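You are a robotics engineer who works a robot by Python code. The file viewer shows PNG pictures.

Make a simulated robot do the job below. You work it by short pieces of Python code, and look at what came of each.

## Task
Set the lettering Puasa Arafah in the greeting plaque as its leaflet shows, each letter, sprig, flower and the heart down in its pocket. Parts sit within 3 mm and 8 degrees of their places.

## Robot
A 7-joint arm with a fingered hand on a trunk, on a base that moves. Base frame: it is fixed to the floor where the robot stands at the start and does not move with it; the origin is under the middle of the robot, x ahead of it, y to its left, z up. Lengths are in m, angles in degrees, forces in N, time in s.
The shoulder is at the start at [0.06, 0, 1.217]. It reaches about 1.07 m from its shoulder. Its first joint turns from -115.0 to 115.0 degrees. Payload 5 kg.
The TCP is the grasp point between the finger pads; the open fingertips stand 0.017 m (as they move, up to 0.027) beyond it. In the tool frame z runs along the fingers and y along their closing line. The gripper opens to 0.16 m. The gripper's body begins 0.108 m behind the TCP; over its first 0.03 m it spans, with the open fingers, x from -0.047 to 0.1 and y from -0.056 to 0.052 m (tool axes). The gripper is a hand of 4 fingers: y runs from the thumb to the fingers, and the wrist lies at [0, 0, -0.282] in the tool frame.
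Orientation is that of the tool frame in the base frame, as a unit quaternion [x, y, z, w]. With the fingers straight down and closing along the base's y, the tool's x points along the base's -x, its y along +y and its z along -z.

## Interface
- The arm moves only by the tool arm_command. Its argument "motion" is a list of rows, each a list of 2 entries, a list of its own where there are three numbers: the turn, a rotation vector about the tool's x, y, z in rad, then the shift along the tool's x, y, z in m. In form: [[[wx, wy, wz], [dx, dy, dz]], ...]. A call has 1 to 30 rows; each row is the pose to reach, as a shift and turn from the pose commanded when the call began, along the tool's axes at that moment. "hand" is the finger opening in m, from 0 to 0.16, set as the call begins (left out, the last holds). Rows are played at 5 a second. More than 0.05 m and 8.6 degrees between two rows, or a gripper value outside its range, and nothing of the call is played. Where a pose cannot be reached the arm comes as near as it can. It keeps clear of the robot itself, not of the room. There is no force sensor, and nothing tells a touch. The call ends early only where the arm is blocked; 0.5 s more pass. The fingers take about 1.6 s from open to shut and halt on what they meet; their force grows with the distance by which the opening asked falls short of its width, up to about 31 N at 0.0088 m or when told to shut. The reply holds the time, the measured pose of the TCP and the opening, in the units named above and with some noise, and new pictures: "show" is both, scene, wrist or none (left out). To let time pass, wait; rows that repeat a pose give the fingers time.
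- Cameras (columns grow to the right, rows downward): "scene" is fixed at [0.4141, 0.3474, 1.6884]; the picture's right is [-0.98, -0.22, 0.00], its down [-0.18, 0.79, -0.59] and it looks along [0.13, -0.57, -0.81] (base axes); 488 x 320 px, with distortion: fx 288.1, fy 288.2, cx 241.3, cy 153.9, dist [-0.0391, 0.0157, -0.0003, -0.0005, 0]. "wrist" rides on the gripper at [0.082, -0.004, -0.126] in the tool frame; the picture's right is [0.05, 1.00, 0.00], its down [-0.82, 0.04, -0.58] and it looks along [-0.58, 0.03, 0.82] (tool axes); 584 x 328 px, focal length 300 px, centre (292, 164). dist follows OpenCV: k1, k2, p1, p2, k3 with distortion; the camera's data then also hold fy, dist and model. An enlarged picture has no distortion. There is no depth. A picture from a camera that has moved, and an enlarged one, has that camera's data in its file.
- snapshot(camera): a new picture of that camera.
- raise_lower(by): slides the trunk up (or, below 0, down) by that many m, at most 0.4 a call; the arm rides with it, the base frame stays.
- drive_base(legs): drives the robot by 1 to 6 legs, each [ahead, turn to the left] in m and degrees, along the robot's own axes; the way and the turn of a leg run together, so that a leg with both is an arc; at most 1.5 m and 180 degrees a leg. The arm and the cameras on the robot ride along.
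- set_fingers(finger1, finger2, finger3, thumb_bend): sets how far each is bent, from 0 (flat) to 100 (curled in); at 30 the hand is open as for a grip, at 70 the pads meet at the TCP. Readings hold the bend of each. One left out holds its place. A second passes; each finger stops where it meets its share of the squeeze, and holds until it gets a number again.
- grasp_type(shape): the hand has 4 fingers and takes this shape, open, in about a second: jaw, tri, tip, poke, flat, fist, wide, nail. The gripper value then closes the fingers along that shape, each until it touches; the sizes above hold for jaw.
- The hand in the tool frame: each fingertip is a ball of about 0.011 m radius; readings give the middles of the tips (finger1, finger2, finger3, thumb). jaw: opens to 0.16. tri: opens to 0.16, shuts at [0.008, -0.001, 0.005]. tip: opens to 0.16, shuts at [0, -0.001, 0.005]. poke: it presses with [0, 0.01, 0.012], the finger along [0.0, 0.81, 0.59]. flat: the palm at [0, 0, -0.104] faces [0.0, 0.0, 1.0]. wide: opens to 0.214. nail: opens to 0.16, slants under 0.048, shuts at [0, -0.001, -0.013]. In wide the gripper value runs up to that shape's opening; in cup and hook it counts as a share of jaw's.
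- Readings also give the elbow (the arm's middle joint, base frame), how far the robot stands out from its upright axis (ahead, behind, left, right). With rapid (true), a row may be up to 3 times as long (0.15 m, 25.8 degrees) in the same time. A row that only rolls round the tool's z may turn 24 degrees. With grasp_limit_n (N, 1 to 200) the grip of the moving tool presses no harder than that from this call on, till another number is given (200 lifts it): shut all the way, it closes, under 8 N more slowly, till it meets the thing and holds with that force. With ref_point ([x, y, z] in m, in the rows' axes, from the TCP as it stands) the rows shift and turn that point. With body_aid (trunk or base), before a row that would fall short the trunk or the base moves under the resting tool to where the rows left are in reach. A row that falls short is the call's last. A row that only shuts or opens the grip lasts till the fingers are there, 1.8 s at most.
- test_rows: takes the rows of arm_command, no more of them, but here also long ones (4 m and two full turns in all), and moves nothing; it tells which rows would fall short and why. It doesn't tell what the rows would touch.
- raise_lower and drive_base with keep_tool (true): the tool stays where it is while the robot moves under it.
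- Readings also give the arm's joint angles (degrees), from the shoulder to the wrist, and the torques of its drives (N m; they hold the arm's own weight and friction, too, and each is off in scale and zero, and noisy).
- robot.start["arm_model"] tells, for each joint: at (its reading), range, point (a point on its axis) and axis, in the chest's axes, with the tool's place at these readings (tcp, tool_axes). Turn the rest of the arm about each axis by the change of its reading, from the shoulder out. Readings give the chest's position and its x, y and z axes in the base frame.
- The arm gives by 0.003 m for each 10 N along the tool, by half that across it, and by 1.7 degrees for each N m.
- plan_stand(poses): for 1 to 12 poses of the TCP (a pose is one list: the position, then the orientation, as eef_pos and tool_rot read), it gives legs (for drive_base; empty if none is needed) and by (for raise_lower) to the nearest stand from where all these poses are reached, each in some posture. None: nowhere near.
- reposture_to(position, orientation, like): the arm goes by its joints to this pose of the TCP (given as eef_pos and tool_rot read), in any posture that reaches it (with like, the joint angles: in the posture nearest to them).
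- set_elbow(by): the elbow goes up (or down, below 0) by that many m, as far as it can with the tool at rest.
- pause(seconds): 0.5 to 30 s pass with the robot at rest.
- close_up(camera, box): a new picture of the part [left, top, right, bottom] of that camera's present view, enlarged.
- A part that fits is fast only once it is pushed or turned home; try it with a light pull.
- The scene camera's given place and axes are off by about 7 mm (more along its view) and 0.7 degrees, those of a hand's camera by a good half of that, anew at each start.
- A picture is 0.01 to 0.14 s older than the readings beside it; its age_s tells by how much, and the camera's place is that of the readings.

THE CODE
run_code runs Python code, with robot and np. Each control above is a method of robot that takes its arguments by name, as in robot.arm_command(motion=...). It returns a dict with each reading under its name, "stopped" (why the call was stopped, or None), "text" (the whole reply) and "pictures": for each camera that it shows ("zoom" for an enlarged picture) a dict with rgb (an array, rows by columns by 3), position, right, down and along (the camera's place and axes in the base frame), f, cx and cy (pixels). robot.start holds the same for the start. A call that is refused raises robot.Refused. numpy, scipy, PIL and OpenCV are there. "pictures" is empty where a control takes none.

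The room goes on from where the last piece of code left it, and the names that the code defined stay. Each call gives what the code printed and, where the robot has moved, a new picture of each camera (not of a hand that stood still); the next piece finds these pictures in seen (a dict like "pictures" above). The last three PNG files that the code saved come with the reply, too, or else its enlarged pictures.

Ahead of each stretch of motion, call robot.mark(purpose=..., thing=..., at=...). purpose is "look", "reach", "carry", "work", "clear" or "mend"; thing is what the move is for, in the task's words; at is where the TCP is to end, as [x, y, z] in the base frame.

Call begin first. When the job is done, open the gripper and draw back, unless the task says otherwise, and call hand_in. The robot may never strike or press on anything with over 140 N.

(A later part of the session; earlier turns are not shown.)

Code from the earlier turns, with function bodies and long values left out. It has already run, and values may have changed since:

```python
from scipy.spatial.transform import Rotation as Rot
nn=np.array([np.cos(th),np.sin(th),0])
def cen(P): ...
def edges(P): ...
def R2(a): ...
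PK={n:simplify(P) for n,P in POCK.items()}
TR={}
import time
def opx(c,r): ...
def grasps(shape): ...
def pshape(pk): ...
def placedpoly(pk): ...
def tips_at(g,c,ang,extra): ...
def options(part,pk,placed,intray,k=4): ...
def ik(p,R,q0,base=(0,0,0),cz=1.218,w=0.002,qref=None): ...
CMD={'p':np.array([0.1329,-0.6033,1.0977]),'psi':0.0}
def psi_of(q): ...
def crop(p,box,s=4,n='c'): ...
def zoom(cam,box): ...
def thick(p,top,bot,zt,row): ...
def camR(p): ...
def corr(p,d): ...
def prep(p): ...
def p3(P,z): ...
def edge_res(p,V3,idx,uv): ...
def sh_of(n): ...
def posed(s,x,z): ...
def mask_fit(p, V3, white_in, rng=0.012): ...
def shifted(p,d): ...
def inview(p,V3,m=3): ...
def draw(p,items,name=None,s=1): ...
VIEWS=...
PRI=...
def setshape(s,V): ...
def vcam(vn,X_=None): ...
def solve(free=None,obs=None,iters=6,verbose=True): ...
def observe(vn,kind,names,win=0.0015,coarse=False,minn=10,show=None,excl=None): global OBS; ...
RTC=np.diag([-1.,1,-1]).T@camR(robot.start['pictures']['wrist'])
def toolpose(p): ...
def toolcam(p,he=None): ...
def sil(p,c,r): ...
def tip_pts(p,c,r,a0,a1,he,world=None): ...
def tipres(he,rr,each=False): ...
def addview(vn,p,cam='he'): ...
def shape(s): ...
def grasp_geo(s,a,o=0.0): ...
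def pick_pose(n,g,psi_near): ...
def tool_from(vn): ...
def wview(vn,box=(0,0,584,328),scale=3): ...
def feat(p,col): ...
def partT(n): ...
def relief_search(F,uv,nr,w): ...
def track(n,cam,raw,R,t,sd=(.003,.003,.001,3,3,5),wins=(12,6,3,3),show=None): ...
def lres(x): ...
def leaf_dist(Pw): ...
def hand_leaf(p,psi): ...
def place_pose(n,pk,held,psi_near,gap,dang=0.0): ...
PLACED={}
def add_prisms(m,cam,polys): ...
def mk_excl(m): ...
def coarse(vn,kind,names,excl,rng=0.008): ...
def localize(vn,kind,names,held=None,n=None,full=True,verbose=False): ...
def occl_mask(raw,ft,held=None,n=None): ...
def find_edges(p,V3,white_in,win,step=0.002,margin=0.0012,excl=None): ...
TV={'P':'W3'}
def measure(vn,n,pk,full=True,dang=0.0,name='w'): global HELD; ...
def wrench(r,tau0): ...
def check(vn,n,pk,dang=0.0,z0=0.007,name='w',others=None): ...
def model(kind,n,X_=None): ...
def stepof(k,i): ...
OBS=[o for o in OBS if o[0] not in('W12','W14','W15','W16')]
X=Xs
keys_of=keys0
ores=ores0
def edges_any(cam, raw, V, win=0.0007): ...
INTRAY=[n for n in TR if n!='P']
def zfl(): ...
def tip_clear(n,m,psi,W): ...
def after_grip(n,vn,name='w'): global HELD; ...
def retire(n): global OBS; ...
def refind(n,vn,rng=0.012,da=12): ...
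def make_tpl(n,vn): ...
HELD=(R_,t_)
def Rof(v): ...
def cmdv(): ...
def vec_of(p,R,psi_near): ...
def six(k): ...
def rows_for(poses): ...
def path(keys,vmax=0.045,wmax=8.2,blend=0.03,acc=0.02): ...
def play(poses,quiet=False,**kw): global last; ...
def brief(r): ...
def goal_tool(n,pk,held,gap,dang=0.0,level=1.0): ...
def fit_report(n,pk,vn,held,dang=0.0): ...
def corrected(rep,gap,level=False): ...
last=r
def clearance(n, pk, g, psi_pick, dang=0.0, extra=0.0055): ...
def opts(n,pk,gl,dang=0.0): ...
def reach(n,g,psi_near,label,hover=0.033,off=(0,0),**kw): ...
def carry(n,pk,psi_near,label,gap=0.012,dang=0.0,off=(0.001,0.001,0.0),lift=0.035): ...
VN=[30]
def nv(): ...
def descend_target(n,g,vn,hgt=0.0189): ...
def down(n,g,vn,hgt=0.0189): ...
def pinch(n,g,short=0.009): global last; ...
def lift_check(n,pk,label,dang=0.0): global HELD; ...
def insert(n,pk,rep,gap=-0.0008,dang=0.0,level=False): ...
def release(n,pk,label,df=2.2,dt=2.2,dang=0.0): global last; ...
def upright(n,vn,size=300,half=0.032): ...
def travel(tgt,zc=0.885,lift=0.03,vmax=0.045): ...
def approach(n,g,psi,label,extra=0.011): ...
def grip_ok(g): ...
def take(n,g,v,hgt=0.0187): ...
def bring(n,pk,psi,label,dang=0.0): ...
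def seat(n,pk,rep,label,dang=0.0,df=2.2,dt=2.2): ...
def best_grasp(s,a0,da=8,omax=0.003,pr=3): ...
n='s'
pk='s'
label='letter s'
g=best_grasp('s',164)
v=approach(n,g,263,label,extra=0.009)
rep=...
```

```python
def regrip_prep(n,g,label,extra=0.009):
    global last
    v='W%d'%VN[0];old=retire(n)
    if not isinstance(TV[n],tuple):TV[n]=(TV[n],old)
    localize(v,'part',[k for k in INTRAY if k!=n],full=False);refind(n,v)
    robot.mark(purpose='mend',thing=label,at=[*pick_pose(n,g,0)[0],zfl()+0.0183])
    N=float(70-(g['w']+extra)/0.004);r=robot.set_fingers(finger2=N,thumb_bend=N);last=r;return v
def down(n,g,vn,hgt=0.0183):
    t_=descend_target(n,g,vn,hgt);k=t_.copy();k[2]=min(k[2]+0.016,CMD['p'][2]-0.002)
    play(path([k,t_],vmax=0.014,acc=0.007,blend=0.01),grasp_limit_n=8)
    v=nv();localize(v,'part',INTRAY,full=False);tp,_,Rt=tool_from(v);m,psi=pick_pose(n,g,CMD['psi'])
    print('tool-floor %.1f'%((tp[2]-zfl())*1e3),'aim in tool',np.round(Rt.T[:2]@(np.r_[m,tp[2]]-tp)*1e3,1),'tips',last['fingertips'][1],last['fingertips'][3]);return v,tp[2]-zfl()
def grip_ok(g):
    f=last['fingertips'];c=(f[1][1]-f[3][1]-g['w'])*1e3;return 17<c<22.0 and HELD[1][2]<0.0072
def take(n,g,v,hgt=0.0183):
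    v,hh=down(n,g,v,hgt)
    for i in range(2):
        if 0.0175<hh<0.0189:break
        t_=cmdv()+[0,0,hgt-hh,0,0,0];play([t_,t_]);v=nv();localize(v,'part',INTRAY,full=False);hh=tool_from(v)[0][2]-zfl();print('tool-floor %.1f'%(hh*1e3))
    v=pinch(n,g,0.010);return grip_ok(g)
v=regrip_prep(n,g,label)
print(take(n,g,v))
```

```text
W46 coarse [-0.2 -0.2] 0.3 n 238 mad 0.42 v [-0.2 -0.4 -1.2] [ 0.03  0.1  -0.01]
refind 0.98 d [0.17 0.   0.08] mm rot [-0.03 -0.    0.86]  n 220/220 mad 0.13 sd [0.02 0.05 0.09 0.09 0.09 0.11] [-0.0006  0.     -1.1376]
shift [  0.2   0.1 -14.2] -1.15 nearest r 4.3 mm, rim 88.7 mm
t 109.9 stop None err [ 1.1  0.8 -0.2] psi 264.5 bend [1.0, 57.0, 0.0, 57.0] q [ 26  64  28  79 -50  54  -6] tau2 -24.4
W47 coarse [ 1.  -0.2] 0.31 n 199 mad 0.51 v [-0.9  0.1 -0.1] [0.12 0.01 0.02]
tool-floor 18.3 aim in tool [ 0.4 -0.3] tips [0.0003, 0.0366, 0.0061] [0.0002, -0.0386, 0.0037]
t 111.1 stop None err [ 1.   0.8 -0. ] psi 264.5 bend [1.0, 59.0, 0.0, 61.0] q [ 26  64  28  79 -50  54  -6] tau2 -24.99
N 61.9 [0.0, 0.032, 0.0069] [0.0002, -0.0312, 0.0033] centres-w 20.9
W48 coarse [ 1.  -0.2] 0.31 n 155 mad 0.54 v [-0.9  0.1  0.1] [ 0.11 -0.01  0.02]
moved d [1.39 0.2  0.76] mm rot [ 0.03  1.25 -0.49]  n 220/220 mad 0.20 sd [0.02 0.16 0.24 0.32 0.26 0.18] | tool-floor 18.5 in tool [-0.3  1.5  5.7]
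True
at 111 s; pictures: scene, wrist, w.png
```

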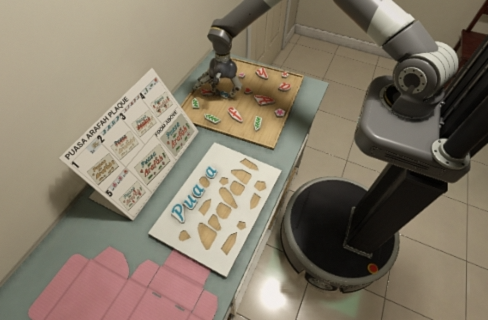

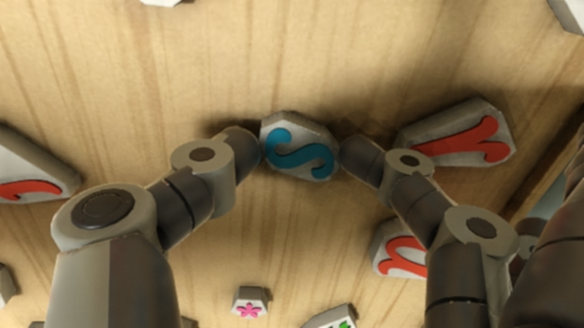

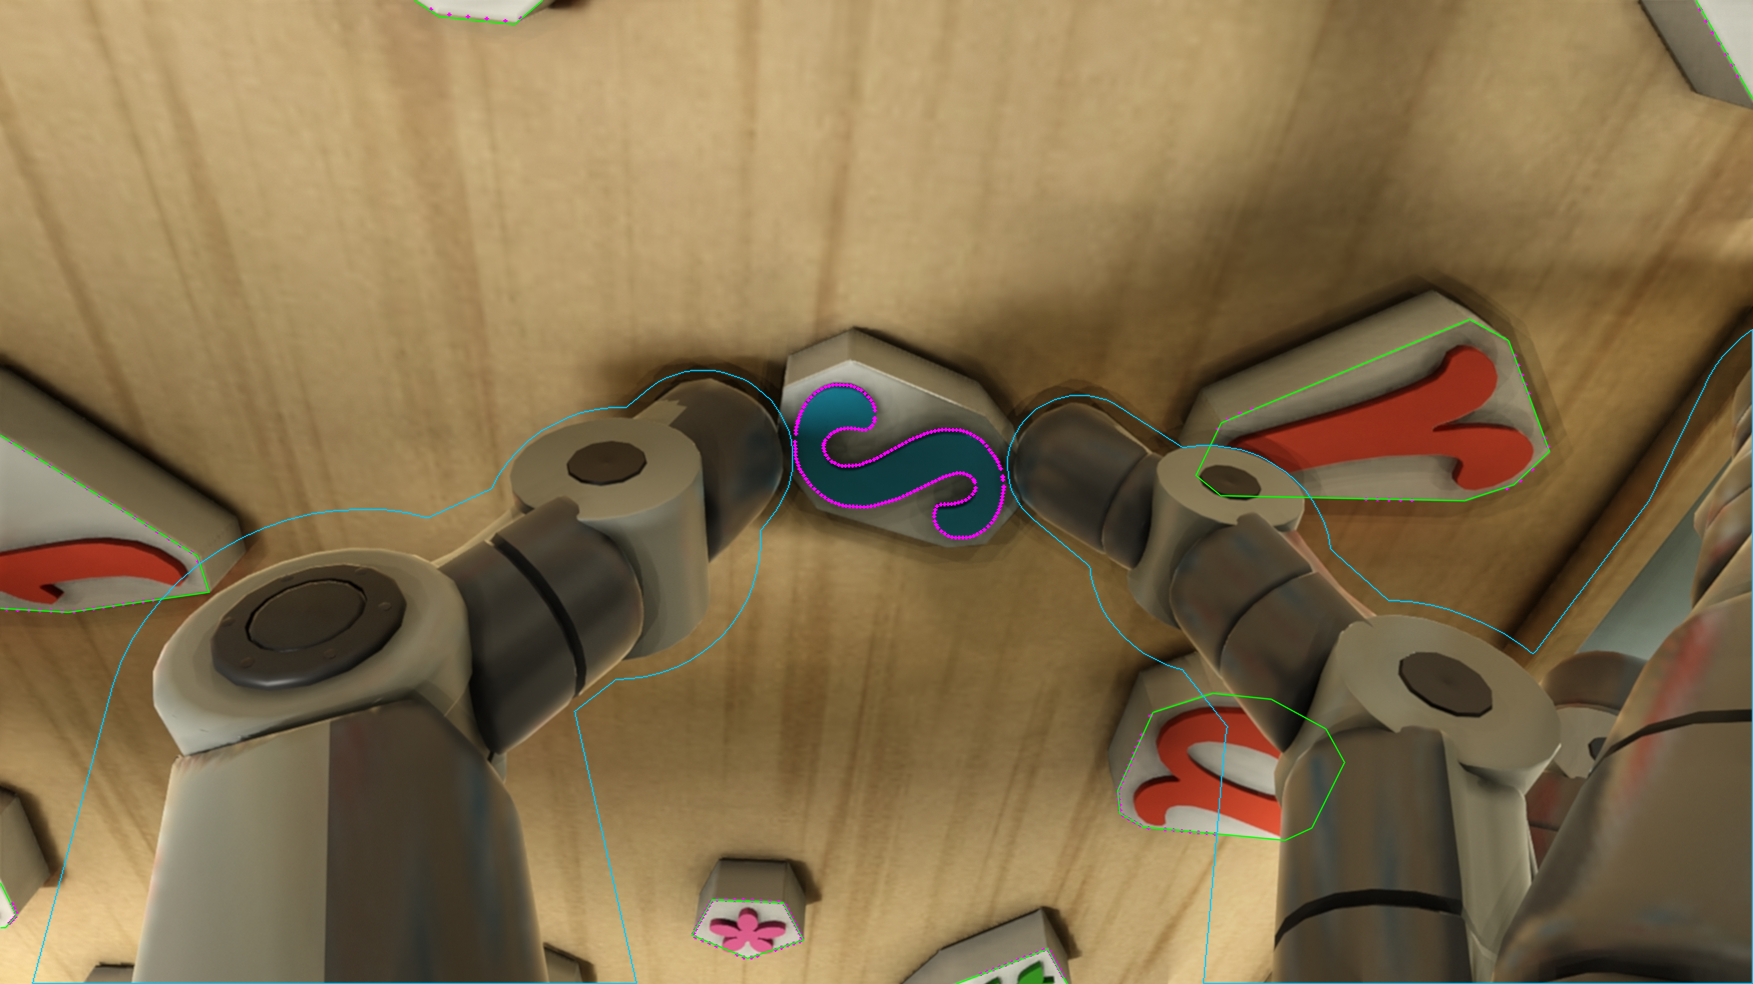

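```python
if lift_check(n,pk,label) and HELD[1][2]<0.0085: rep=bring(n,pk,434,label)
```

```text
t 112.1 stop None err [1.3 0.6 0.9] psi 264.5 bend [1.0, 59.0, 0.0, 62.0] q [ 26  63  28  79 -49  55  -7] tau2 -24.23
[0.0, 0.032, 0.0069] [0.0002, -0.0301, 0.0058]
lifted d [0.   0.49 0.76] mm rot [-0.38  0.05  0.18]  n 214/220 mad 0.23 sd [0.17 0.03 0.26 0.27 0.33 0.18] [-0.3  2.   6.5]
to [  0.6492  -0.1237   0.8465 437.091    0.       0.    ] 24 rows, bow 0.03, leaflet 16.3 mm, every row is in reach
t 117.3 stop None err [ 0.8 -1.2 -1.8] psi 77.1 bend [1.0, 59.0, 0.0, 62.0] q [  -1   67   49   88  -76   63 -126] tau2 -22.79
W50 coarse [0.4 2.2] 0.35 n 456 mad 0.32 v [-0.5  0.  -0.9] [0.46 0.17 0.1 ]
held d [ 0.04 -0.03  0.16] mm rot [-0.23 -0.25 -0.18]  n 220/220 mad 0.21 sd [0.16 0.02 0.24 0.28 0.31 0.18] [-0.3  1.9  6.6]
s: off [ 1.07 -1.28] mm, turn 0.23, gap 9.24..9.78, margin -0.96, tilt [-0.8 -0.1] | tips above [9.7 9. ] | tool-cmd [ 0.04 -2.19 -2.37] 0.05
at 117 s; pictures: scene, wrist, w.png
```

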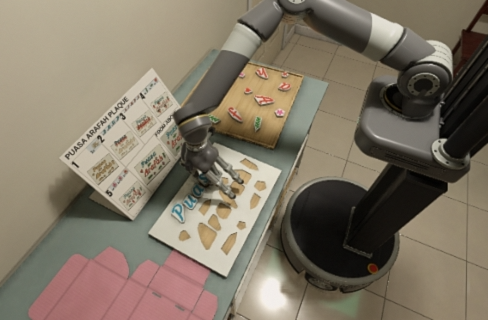

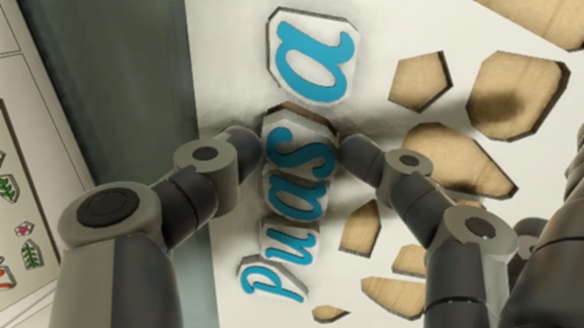

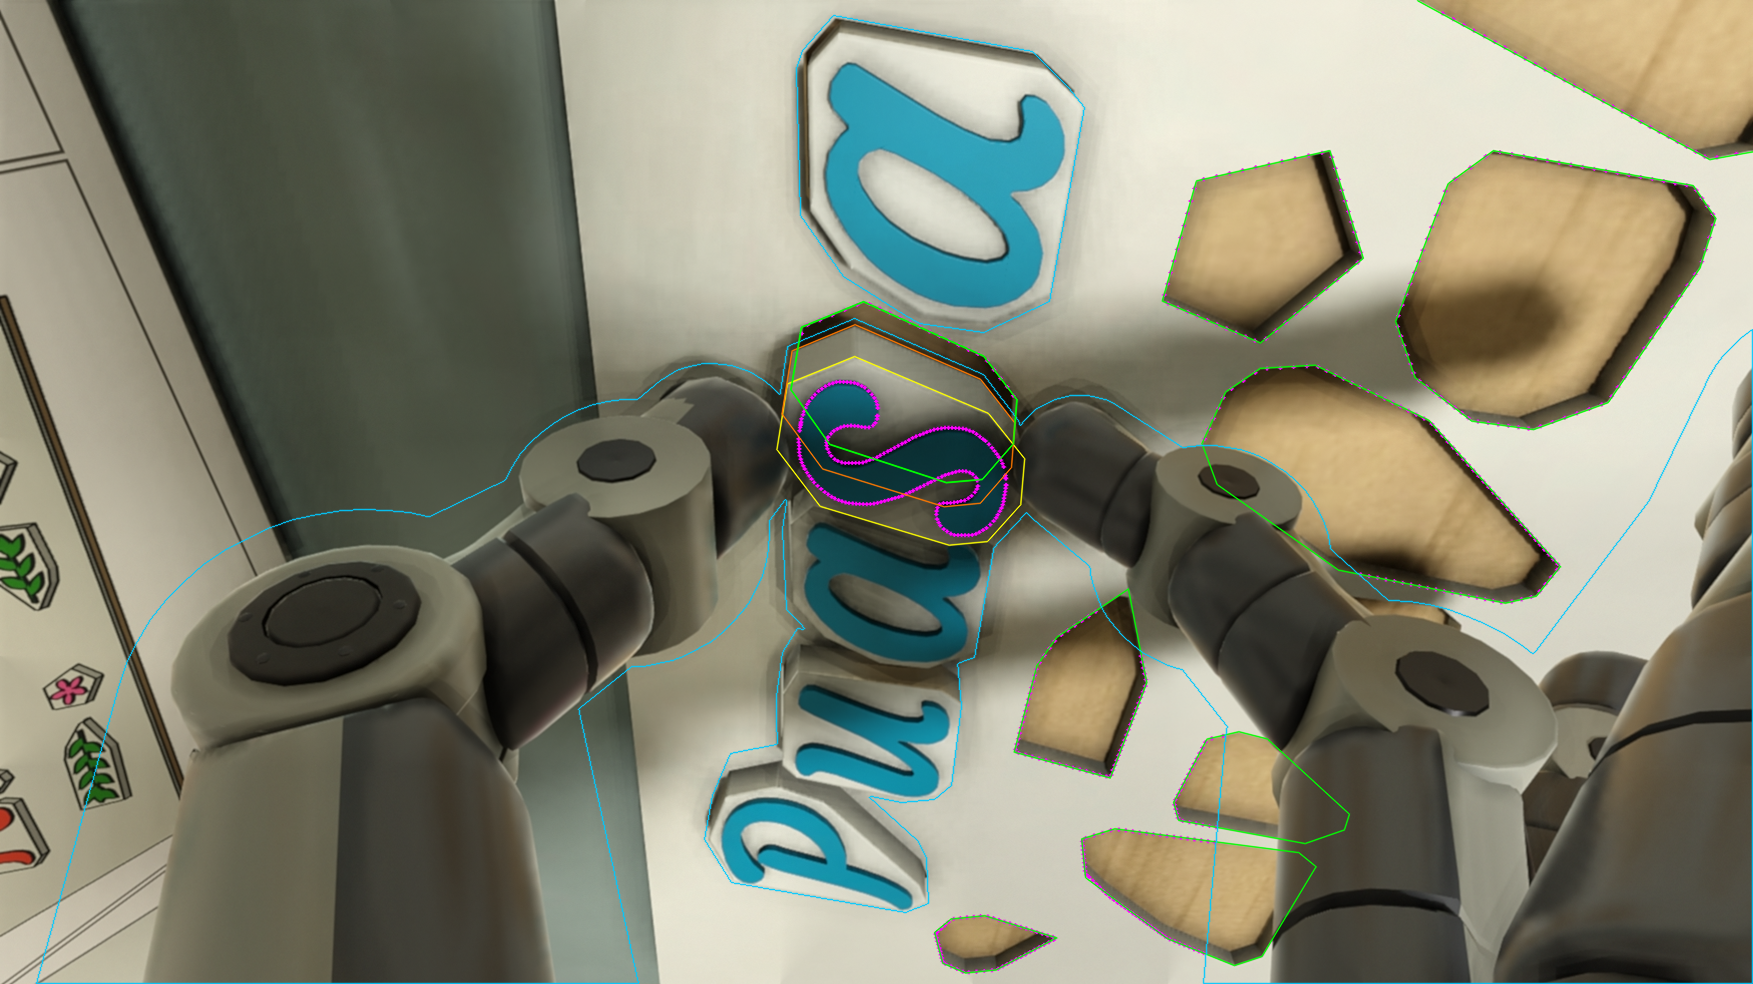

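```python
ok,rep=seat(n,pk,rep,label)
```

```text
t 118.3 stop None err [ 0.2  0.3 -1.2] psi 77.1 bend [1.0, 59.0, 0.0, 62.0] q [  -1   68   48   87  -77   62 -125] tau2 -22.81
W51 coarse [0.4 2.8] 0.3 n 430 mad 0.32 v [ 0.6 -1.4 -0.2] [0.47 0.06 0.1 ]
held d [-0.02  0.    0.03] mm rot [ 0.01  0.02 -0.02]  n 220/220 mad 0.21 sd [0.16 0.02 0.24 0.27 0.31 0.18] [-0.3  2.   6.7]
s: off [-0.37  1.36] mm, turn 0.19, gap 0.90..1.46, margin -0.77, tilt [-0.8 -0.1] | tips above [1.4 0.7] | tool-cmd [-0.34 -0.87 -1.51] 0.21
not released
at 118 s; pictures: scene, wrist, w.png
```

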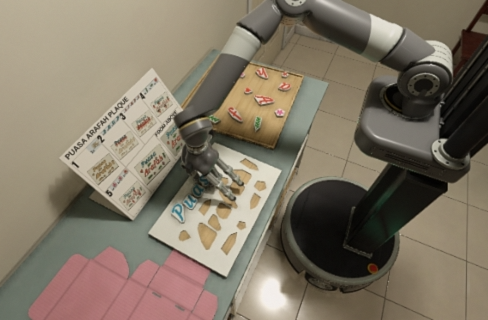

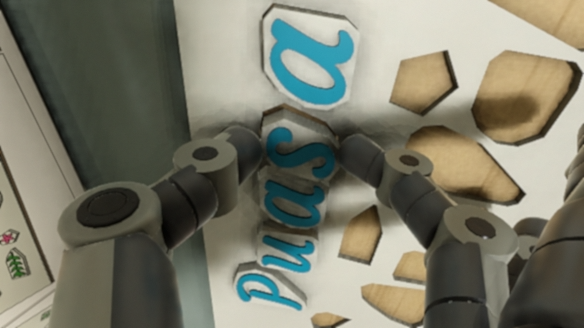

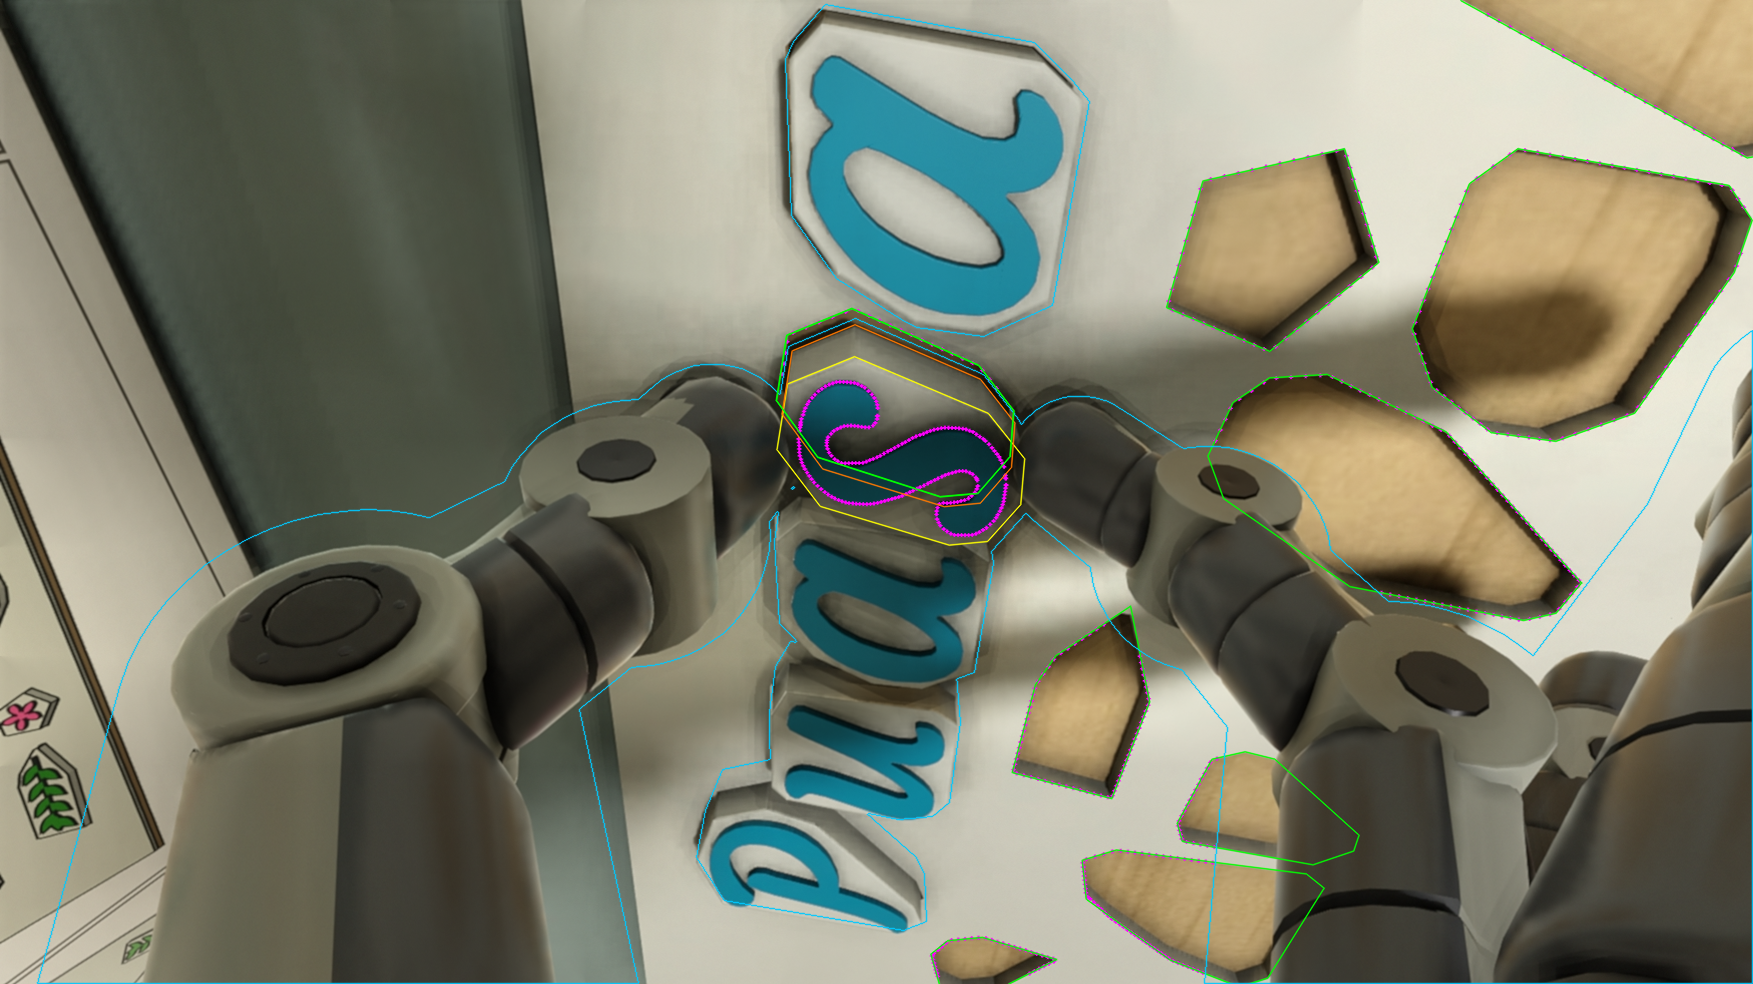

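```python
X['pt']=np.zeros(2);PRI['pt']=(np.zeros(2),np.radians([1.,1.]));PC=np.array([0.575,-0.075])
OBS=[o for o in OBS if not(o[0] in('W1','W2') and o[1]=='pock')]
for o in OBS:
    if o[1]=='pock':VIEWS[o[0]]['pl']=True
def plaqueT(X_=None):
    X_=X_ or X;return Rot.from_rotvec(np.r_[X_['pt'],0]).as_matrix(),np.r_[PC,X_['zp'][0]]
def vcam(vn,X_=None):
    X_=X_ or X;v=VIEWS[vn];c=corr(v['p'],X_[v['cam']]+X_.get('v_'+vn,0))
    if v.get('pl'):
        R,o=plaqueT(X_);c['position']=R.T@(c['position']-o)+o
        for k in('right','down','along'):c[k]=R.T@c[k]
    return c
keys0=keys_of
def keys_of(o): return keys0(o)+(['pt'] if VIEWS[o[0]].get('pl') else [])
def solve(free=None,obs=None,iters=6,verbose=True):
    obs=OBS if obs is None else obs
    used={k for o in obs for k in keys_of(o)}
    ks=[k for k in X if k in used and (free is None or free(k))];off={};N=0
    for k in ks:off[k]=N;N+=len(X[k])
    for it in range(iters):
        Hh=np.zeros((N,N));gg=np.zeros(N);allr=[]
        for o in obs:
            cam=vcam(o[0]);r=ores(o,X,cam);w=1/(1+(r/2)**2);allr.append(r);J=[];ix=[];Jc=None
            for k in keys_of(o):
                if k not in off:continue
                iscam=k in('he','sc','pt','zp') or k[:2]=='v_';same=k in('he','sc') or k[:2]=='v_'
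                if same and Jc is not None: J+=Jc;ix+=list(range(off[k],off[k]+6));continue
                Jk=[]
                for i in range(len(X[k])):
                    h=stepof(k,i);sv=X[k][i];X[k][i]=sv+h;Jk.append((ores(o,X,None if iscam else cam)-r)/h);X[k][i]=sv;ix.append(off[k]+i)
                J+=Jk
                if same:Jc=Jk
            if not J:continue
            J=np.array(J).T;w=w*0.3;Hh[np.ix_(ix,ix)]+=J.T@(J*w[:,None]);gg[ix]+=J.T@(w*r)
        for k in ks:
            sl=np.arange(off[k],off[k]+len(X[k]))
            if k in PRI:m,s=PRI[k];Hh[sl,sl]+=1/s**2;gg[sl]+=(X[k]-m)/s**2
            else: Hh[sl,sl]+=1/(np.array([stepof(k,i) for i in range(len(X[k]))])*2e4)**2
        dx=-np.linalg.solve(Hh,gg)
        for k in ks:X[k]=X[k]+dx[off[k]:off[k]+len(X[k])]
    C=np.sqrt(np.diag(np.linalg.inv(Hh)));r=np.concatenate(allr);SD={k:C[off[k]:off[k]+len(X[k])] for k in ks}
    if verbose:
        print('n',len(r),'mad',np.median(np.abs(r)).round(2))
        for k in ks:
            if k in('he','sc'):print(k,np.round(X[k][:3]*1000,2),np.round(np.degrees(X[k][3:]),3))
            elif k in('zt','zp','c','b','k'):print(k,np.round(X[k],5).tolist(),np.round(SD[k],5).tolist())
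            elif k=='pt':print(k,np.degrees(X[k]),np.degrees(SD[k]))
    return SD
loc0=localize
def localize(vn,kind,names,held=None,n=None,full=True,verbose=False):
    global OBS
    if kind=='pock':VIEWS[vn]['pl']=True
    it=loc0(vn,kind,names,held,n,full,verbose)
    if not full:OBS=[o for o in OBS if o[0]!=vn]   # only hover views stay in the joint fit
    return it
drop=['W19','W20','W21','W23','W24','W25','W29','W31','W32','W36','W38','W39','W42','W44','W45','W47','W48','W5','W13','W17']
OBS=[o for o in OBS if o[0] not in drop]
t0=time.time();SD=solve(iters=5);print(time.time()-t0)
for vn in('W7','W27','W34','W40','W50','W3','W18','W30','W37','W43'):print(vn,np.round(X['v_'+vn][:3]*1e3,1),np.round(np.degrees(X['v_'+vn][3:]),2))
rep=measure('W51',n,pk,full=False)
```

```text
n 10570 mad 0.21
he [-3.1  -3.99  1.77] [-0.053  0.153 -0.179]
sc [3.36 1.41 1.78] [ 0.001  0.12  -0.231]
zt [0.82176] [0.00097]
zp [0.8152] [0.00098]
c [0.00049] [3e-05]
b [0.19299] [0.02309]
k [0.00336] [0.00147]
pt [ 0.4094 -0.1213] [0.0324 0.0338]
11.98137903213501
W7 [-0.1 -0.6 -0. ] [-0.07 -0.07 -0.02]
W27 [-0.2  1.3  0.8] [-0.01 -0.1   0.07]
W34 [-0.8 -0.8 -0.8] [ 0.03 -0.05 -0.  ]
W40 [0.1 0.3 0.3] [-0.05  0.06 -0.02]
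W50 [-0.6 -0.  -0.9] [ 0.03  0.05 -0.03]
W3 [-0.9 -0.  -0.5] [-0.06 -0.03  0.03]
W18 [1.  0.2 0.7] [0.08 0.02 0.09]
W30 [-0.6  0.3  0.8] [-0.02  0.04 -0.03]
W37 [ 0.3  0.2 -0.8] [0.06 0.06 0.06]
W43 [-1.2  0.1 -0.6] [ 0.07  0.03 -0.07]
W51 coarse [-0.2 -0.2] 0.4 n 427 mad 0.15 v [ 0.5 -1.5 -0.2] [ 0.03 -0.06 -0.03]
held d [0.27 0.14 0.03] mm rot [-0.04  0.07  0.05]  n 220/220 mad 0.21 sd [0.16 0.02 0.24 0.27 0.31 0.18] [-0.   2.1  6.7]
s: off [-0.31  1.2 ] mm, turn 0.43, gap 1.26..1.88, margin -0.57, tilt [-0.9 -0. ] | tips above [1.8 1.2] | tool-cmd [ 0.27  0.09 -0.69] 0.25
at 118 s; pictures: w.png
```

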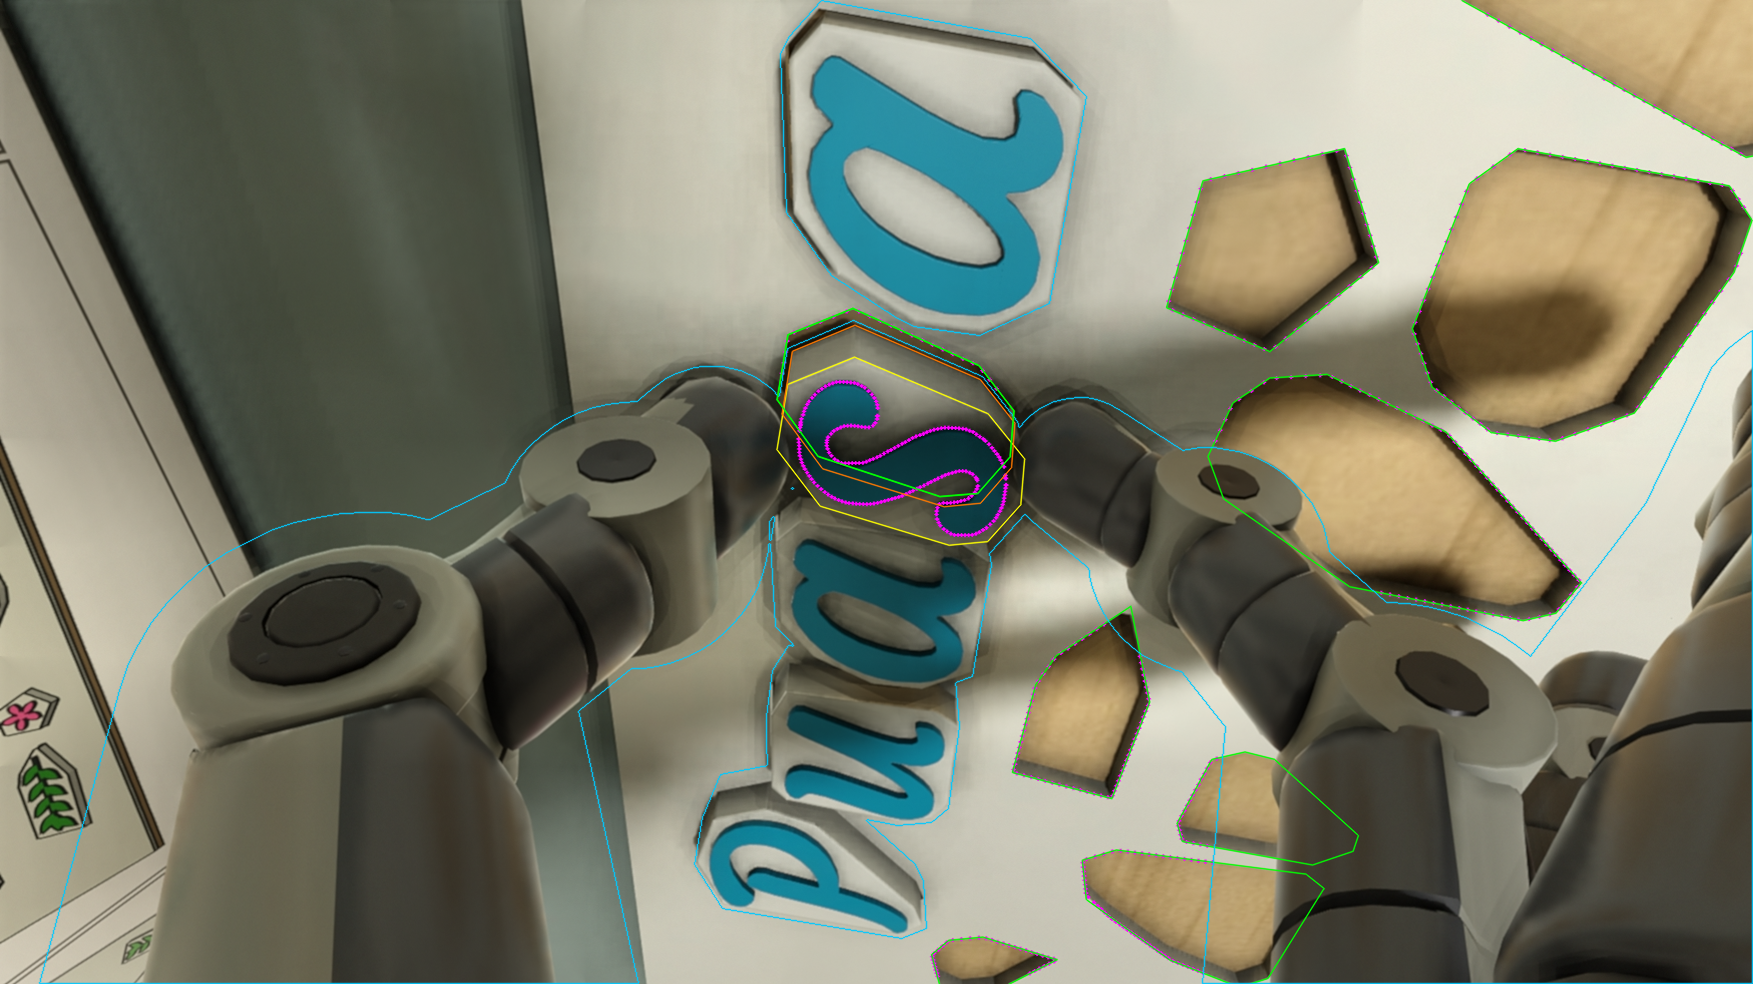

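```python
print(RTC@X['he'][:3]*1e3)
PRI['he']=(X['he'].copy(),np.array([.00002]*3+[np.radians(.003)]*3))
ALL=list(TR);gone={'W5':['P'],'W4':['P']}
for vn,note,ex in [('W4','P open',['P']),('W5','P held ok',['P']),('W19','baB slip',['P','baB']),('W23','baB open touching',['P','baB']),('W25','baB ok',['P','baB']),('W31','baA open',['P','baB','baA']),('W32','baA ok',['P','baB','baA']),('W38','u open',['P','baB','baA','u']),('W39','u ok',['P','baB','baA','u']),('W44','s open slip',['P','baB','baA','u','s']),('W45','s slip',['P','baB','baA','u','s']),('W47','s open',['P','baB','baA','u','s']),('W48','s ok',['P','baB','baA','u','s'])]:
    import io,contextlib
    with contextlib.redirect_stdout(io.StringIO()): localize(vn,'part',[k for k in ALL if k not in ex],full=False)
    print(vn,note,'%.2f'%((tool_from(vn)[0][2]-zfl())*1e3))
for vn in('W11',):
    sv=dict(PLACED);PLACED.clear()
    localize(vn,'pock',[k for k in PK if k!='P'],full=False);PLACED.update(sv);print('touch',(tool_from(vn)[0][2]-X['zp'][0])*1e3)
```

```text
[ 2.0678 -3.2155  3.7486]
W4 P open 18.93
W5 P held ok 17.58
W19 baB slip 20.52
W23 baB open touching 17.08
W25 baB ok 18.04
W31 baA open 19.17
W32 baA ok 19.41
W38 u open 18.21
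W39 u ok 19.00
W44 s open slip 19.83
W45 s slip 20.43
W47 s open 18.37
W48 s ok 18.50
W11 coarse [-0.2 -0.2] 0.4 n 296 mad 0.11 v [-0.6  0.4  0.1] [ 0.03  0.07 -0.04]
touch 18.361426278766135
at 118 s; pictures: none, as the robot has not moved
```

```python
TH=0.0129
def fit_report(n,pk,vn,held,dang=0.0):
    tp,tpsi,Rt=tool_from(vn);Rw=Rt@held[0];tw=tp+Rt@held[1]
    B=p3(shape(sh_of(n)),-TH)@Rw.T+tw;Q=model('pock',pk)[:,:2];nq,dq,_=edges(Q)
    marg=-(B[:,:2]@nq.T-dq).max();ang=np.degrees(np.arctan2(Rw[1,0]-Rw[0,1],Rw[0,0]+Rw[1,1]))
    c=Rw@np.r_[cen(shape(sh_of(n))),-TH]+tw;x=X['k_'+pk];goal=R2(x[2])@cen(shape(sh_of(n)))+x[:2]
    err=c[:2]-goal;ea=(ang-x[2]-dang+180)%360-180;gap=B[:,2]-X['zp'][0]
    ft=np.array(VIEWS[vn]['r']['fingertips'])[[1,3]]@Rt.T+tp;tips=ft[:,2]-X['zp'][0]-[0.0122,0.0143]
    R,o=plaqueT();tw_=R@(tp-o)+o
    print('%s: off %s mm, turn %.2f, gap %.2f..%.2f, margin %.2f, tilt %s | tips above %s | tool-cmd %s %.2f'%(n,np.round(err*1000,2),ea,gap.min()*1e3,gap.max()*1e3,marg*1e3,np.round(np.degrees(Rw[:2,2]),1),np.round(tips*1e3,1),np.round((tw_-CMD['p'])*1000,2),tpsi-CMD['psi']))
    return dict(err=err,ea=ea,gap=c[2]-X['zp'][0],gmin=gap.min(),marg=marg,c=c,tp=tp,Rt=Rt,B=B,Rw=Rw,tips=tips.min())
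gt0=goal_tool
def goal_tool(n,pk,held,gap,dang=0.0,level=1.0):
    p,Rt=gt0(n,pk,held,gap,dang,level);R,o=plaqueT();return R@(p-o)+o,Rt
def travel(tgt,zc=0.887,lift=0.03,vmax=0.045,drop=0.016):
    p0=cmdv();d=tgt-p0;need=min(0.016,hand_leaf(p0[:3],p0[3])-0.001,hand_leaf(tgt[:3],tgt[3])-0.001);best=None
    for fr in(0.52,0.35,0.7):
        for bow in np.arange(0,0.2,0.015):
            k1=p0.copy();k1[2]+=lift;k2=p0+d*0.15;k2[2]=zc;k3=p0+d*0.86;k3[2]=zc-0.002;km=p0+d*0.52;km[2]=zc
            k2[3:]=p0[3:]+d[3:]*0.15*fr/0.52;km[3:]=p0[3:]+d[3:]*fr;k3[3:]=p0[3:]+d[3:]*(1-0.10*(1-fr)/0.48)
            km[:3]-=nn*bow;k2[:3]-=nn*bow*0.5;k3[:3]-=nn*bow*0.5;k4=tgt.copy();k4[2]+=drop
            pth=path([k1,k2,km,k3,k4,tgt] if drop else [k1,k2,km,k3,tgt],blend=0.06,vmax=vmax)
            full=np.vstack([p0,pth]);dense=np.concatenate([np.linspace(full[i],full[i+1],3,endpoint=False) for i in range(len(pth))])
            lf=min(hand_leaf(q[:3],q[3]) for q in dense)
            if lf>=need:
                c=len(pth)+bow*20+abs(fr-0.52)
                if best is None or c<best[0]:best=(c,pth,bow,lf)
                break
    _,pth,bow,lf=best
    tr=robot.test_rows(motion=rows_for(pth[:30]))['text'].split('\n')[0]
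    print('to',np.round(tgt,4),len(pth),'rows, bow %.2f, leaflet %.1f mm,'%(bow,lf*1e3),tr)
    assert lf>0.004 and tr.startswith('every')
    return pth
def carry(n,pk,psi_near,label,gap=0.013,dang=0.0,off=(0,0,0.0007),lift=0.035):
    p,Rt=goal_tool(n,pk,HELD,gap,dang);pth=travel(vec_of(p+off,Rt,psi_near),lift=lift)
    robot.mark(purpose='carry',thing=label,at=(p-[0,0,gap]).tolist())
    return play(pth)
def reach(n,g,psi_near,label,hover=0.033,off=(0,0),**kw):
    m,psi=pick_pose(n,g,psi_near);pth=travel(np.r_[m[0]+off[0],m[1]+off[1],zfl()+0.019+hover,psi,0,0],drop=0)
    robot.mark(purpose='reach',thing=label,at=[m[0],m[1],zfl()+0.0183])
    return play(pth,**kw)
def insert(n,pk,rep,gap=-0.0008,dang=0.0,level=False):
    t_=corrected(rep,gap,level);k=t_.copy();k[2]+=min(0.005,max(0,(rep['gap']-gap)*0.6))
    pth=path([k,t_],vmax=0.006,acc=0.005,blend=0.003) if rep['gap']-gap>0.004 else [k,t_]
    play(pth);v=nv();return measure(v,n,pk,full=False,dang=dang)
rep=fit_report(n,pk,'W51',HELD)
ok,rep=seat(n,pk,rep,label)
```

```text
s: off [-0.31  1.2 ] mm, turn 0.43, gap 1.56..2.18, margin -0.57, tilt [-0.9 -0. ] | tips above [2.4 1.4] | tool-cmd [ 0.22 -0.07 -0.88] 0.25
t 118.9 stop None err [ 0.1  1.2 -0.8] psi 76.7 bend [1.0, 59.0, 0.0, 62.0] q [  -1   68   48   87  -77   62 -125] tau2 -22.65
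W52 coarse [-0.2  0.4] 0.39 n 400 mad 0.17 v [ 0.2 -0.2 -0.2] [ 0.05 -0.08  0.  ]
held d [-0.01  0.    0.01] mm rot [0.01 0.01 0.03]  n 220/220 mad 0.21 sd [0.16 0.02 0.24 0.27 0.31 0.18] [-0.1  2.1  6.7]
s: off [0.14 0.33] mm, turn -0.12, gap -0.25..0.37, margin 0.15, tilt [-0.9 -0. ] | tips above [ 0.6 -0.4] | tool-cmd [ 0.36  0.26 -1.12] 0.15
t 119.8 stop None err [ 0.1  1.4 -0.6] psi 76.7 bend [1.0, 57.0, 0.0, 59.0] q [  -1   68   48   87  -77   62 -124] tau2 -21.71
[0.0, 0.032, 0.0069] [0.0002, -0.0301, 0.0058] -> [0.0007, 0.0353, 0.0069] [0.0002, -0.0361, 0.005]
W53 coarse [-0.2  1. ] 0.39 n 390 mad 0.15 v [ 0.2 -0.4 -0.2] [ 0.04 -0.08  0.  ]
check s top above plaque 7.8..8.0 mm off [0.55 0.01] d [0.55 0.01 0.9 ] mm rot [ 0.28 -0.15 -0.74]  n 220/220 mad 0.12 sd [0.03 0.15 0.24 0.33 0.28 0.18]
DOWN
at 120 s; pictures: scene, wrist, w.png
```

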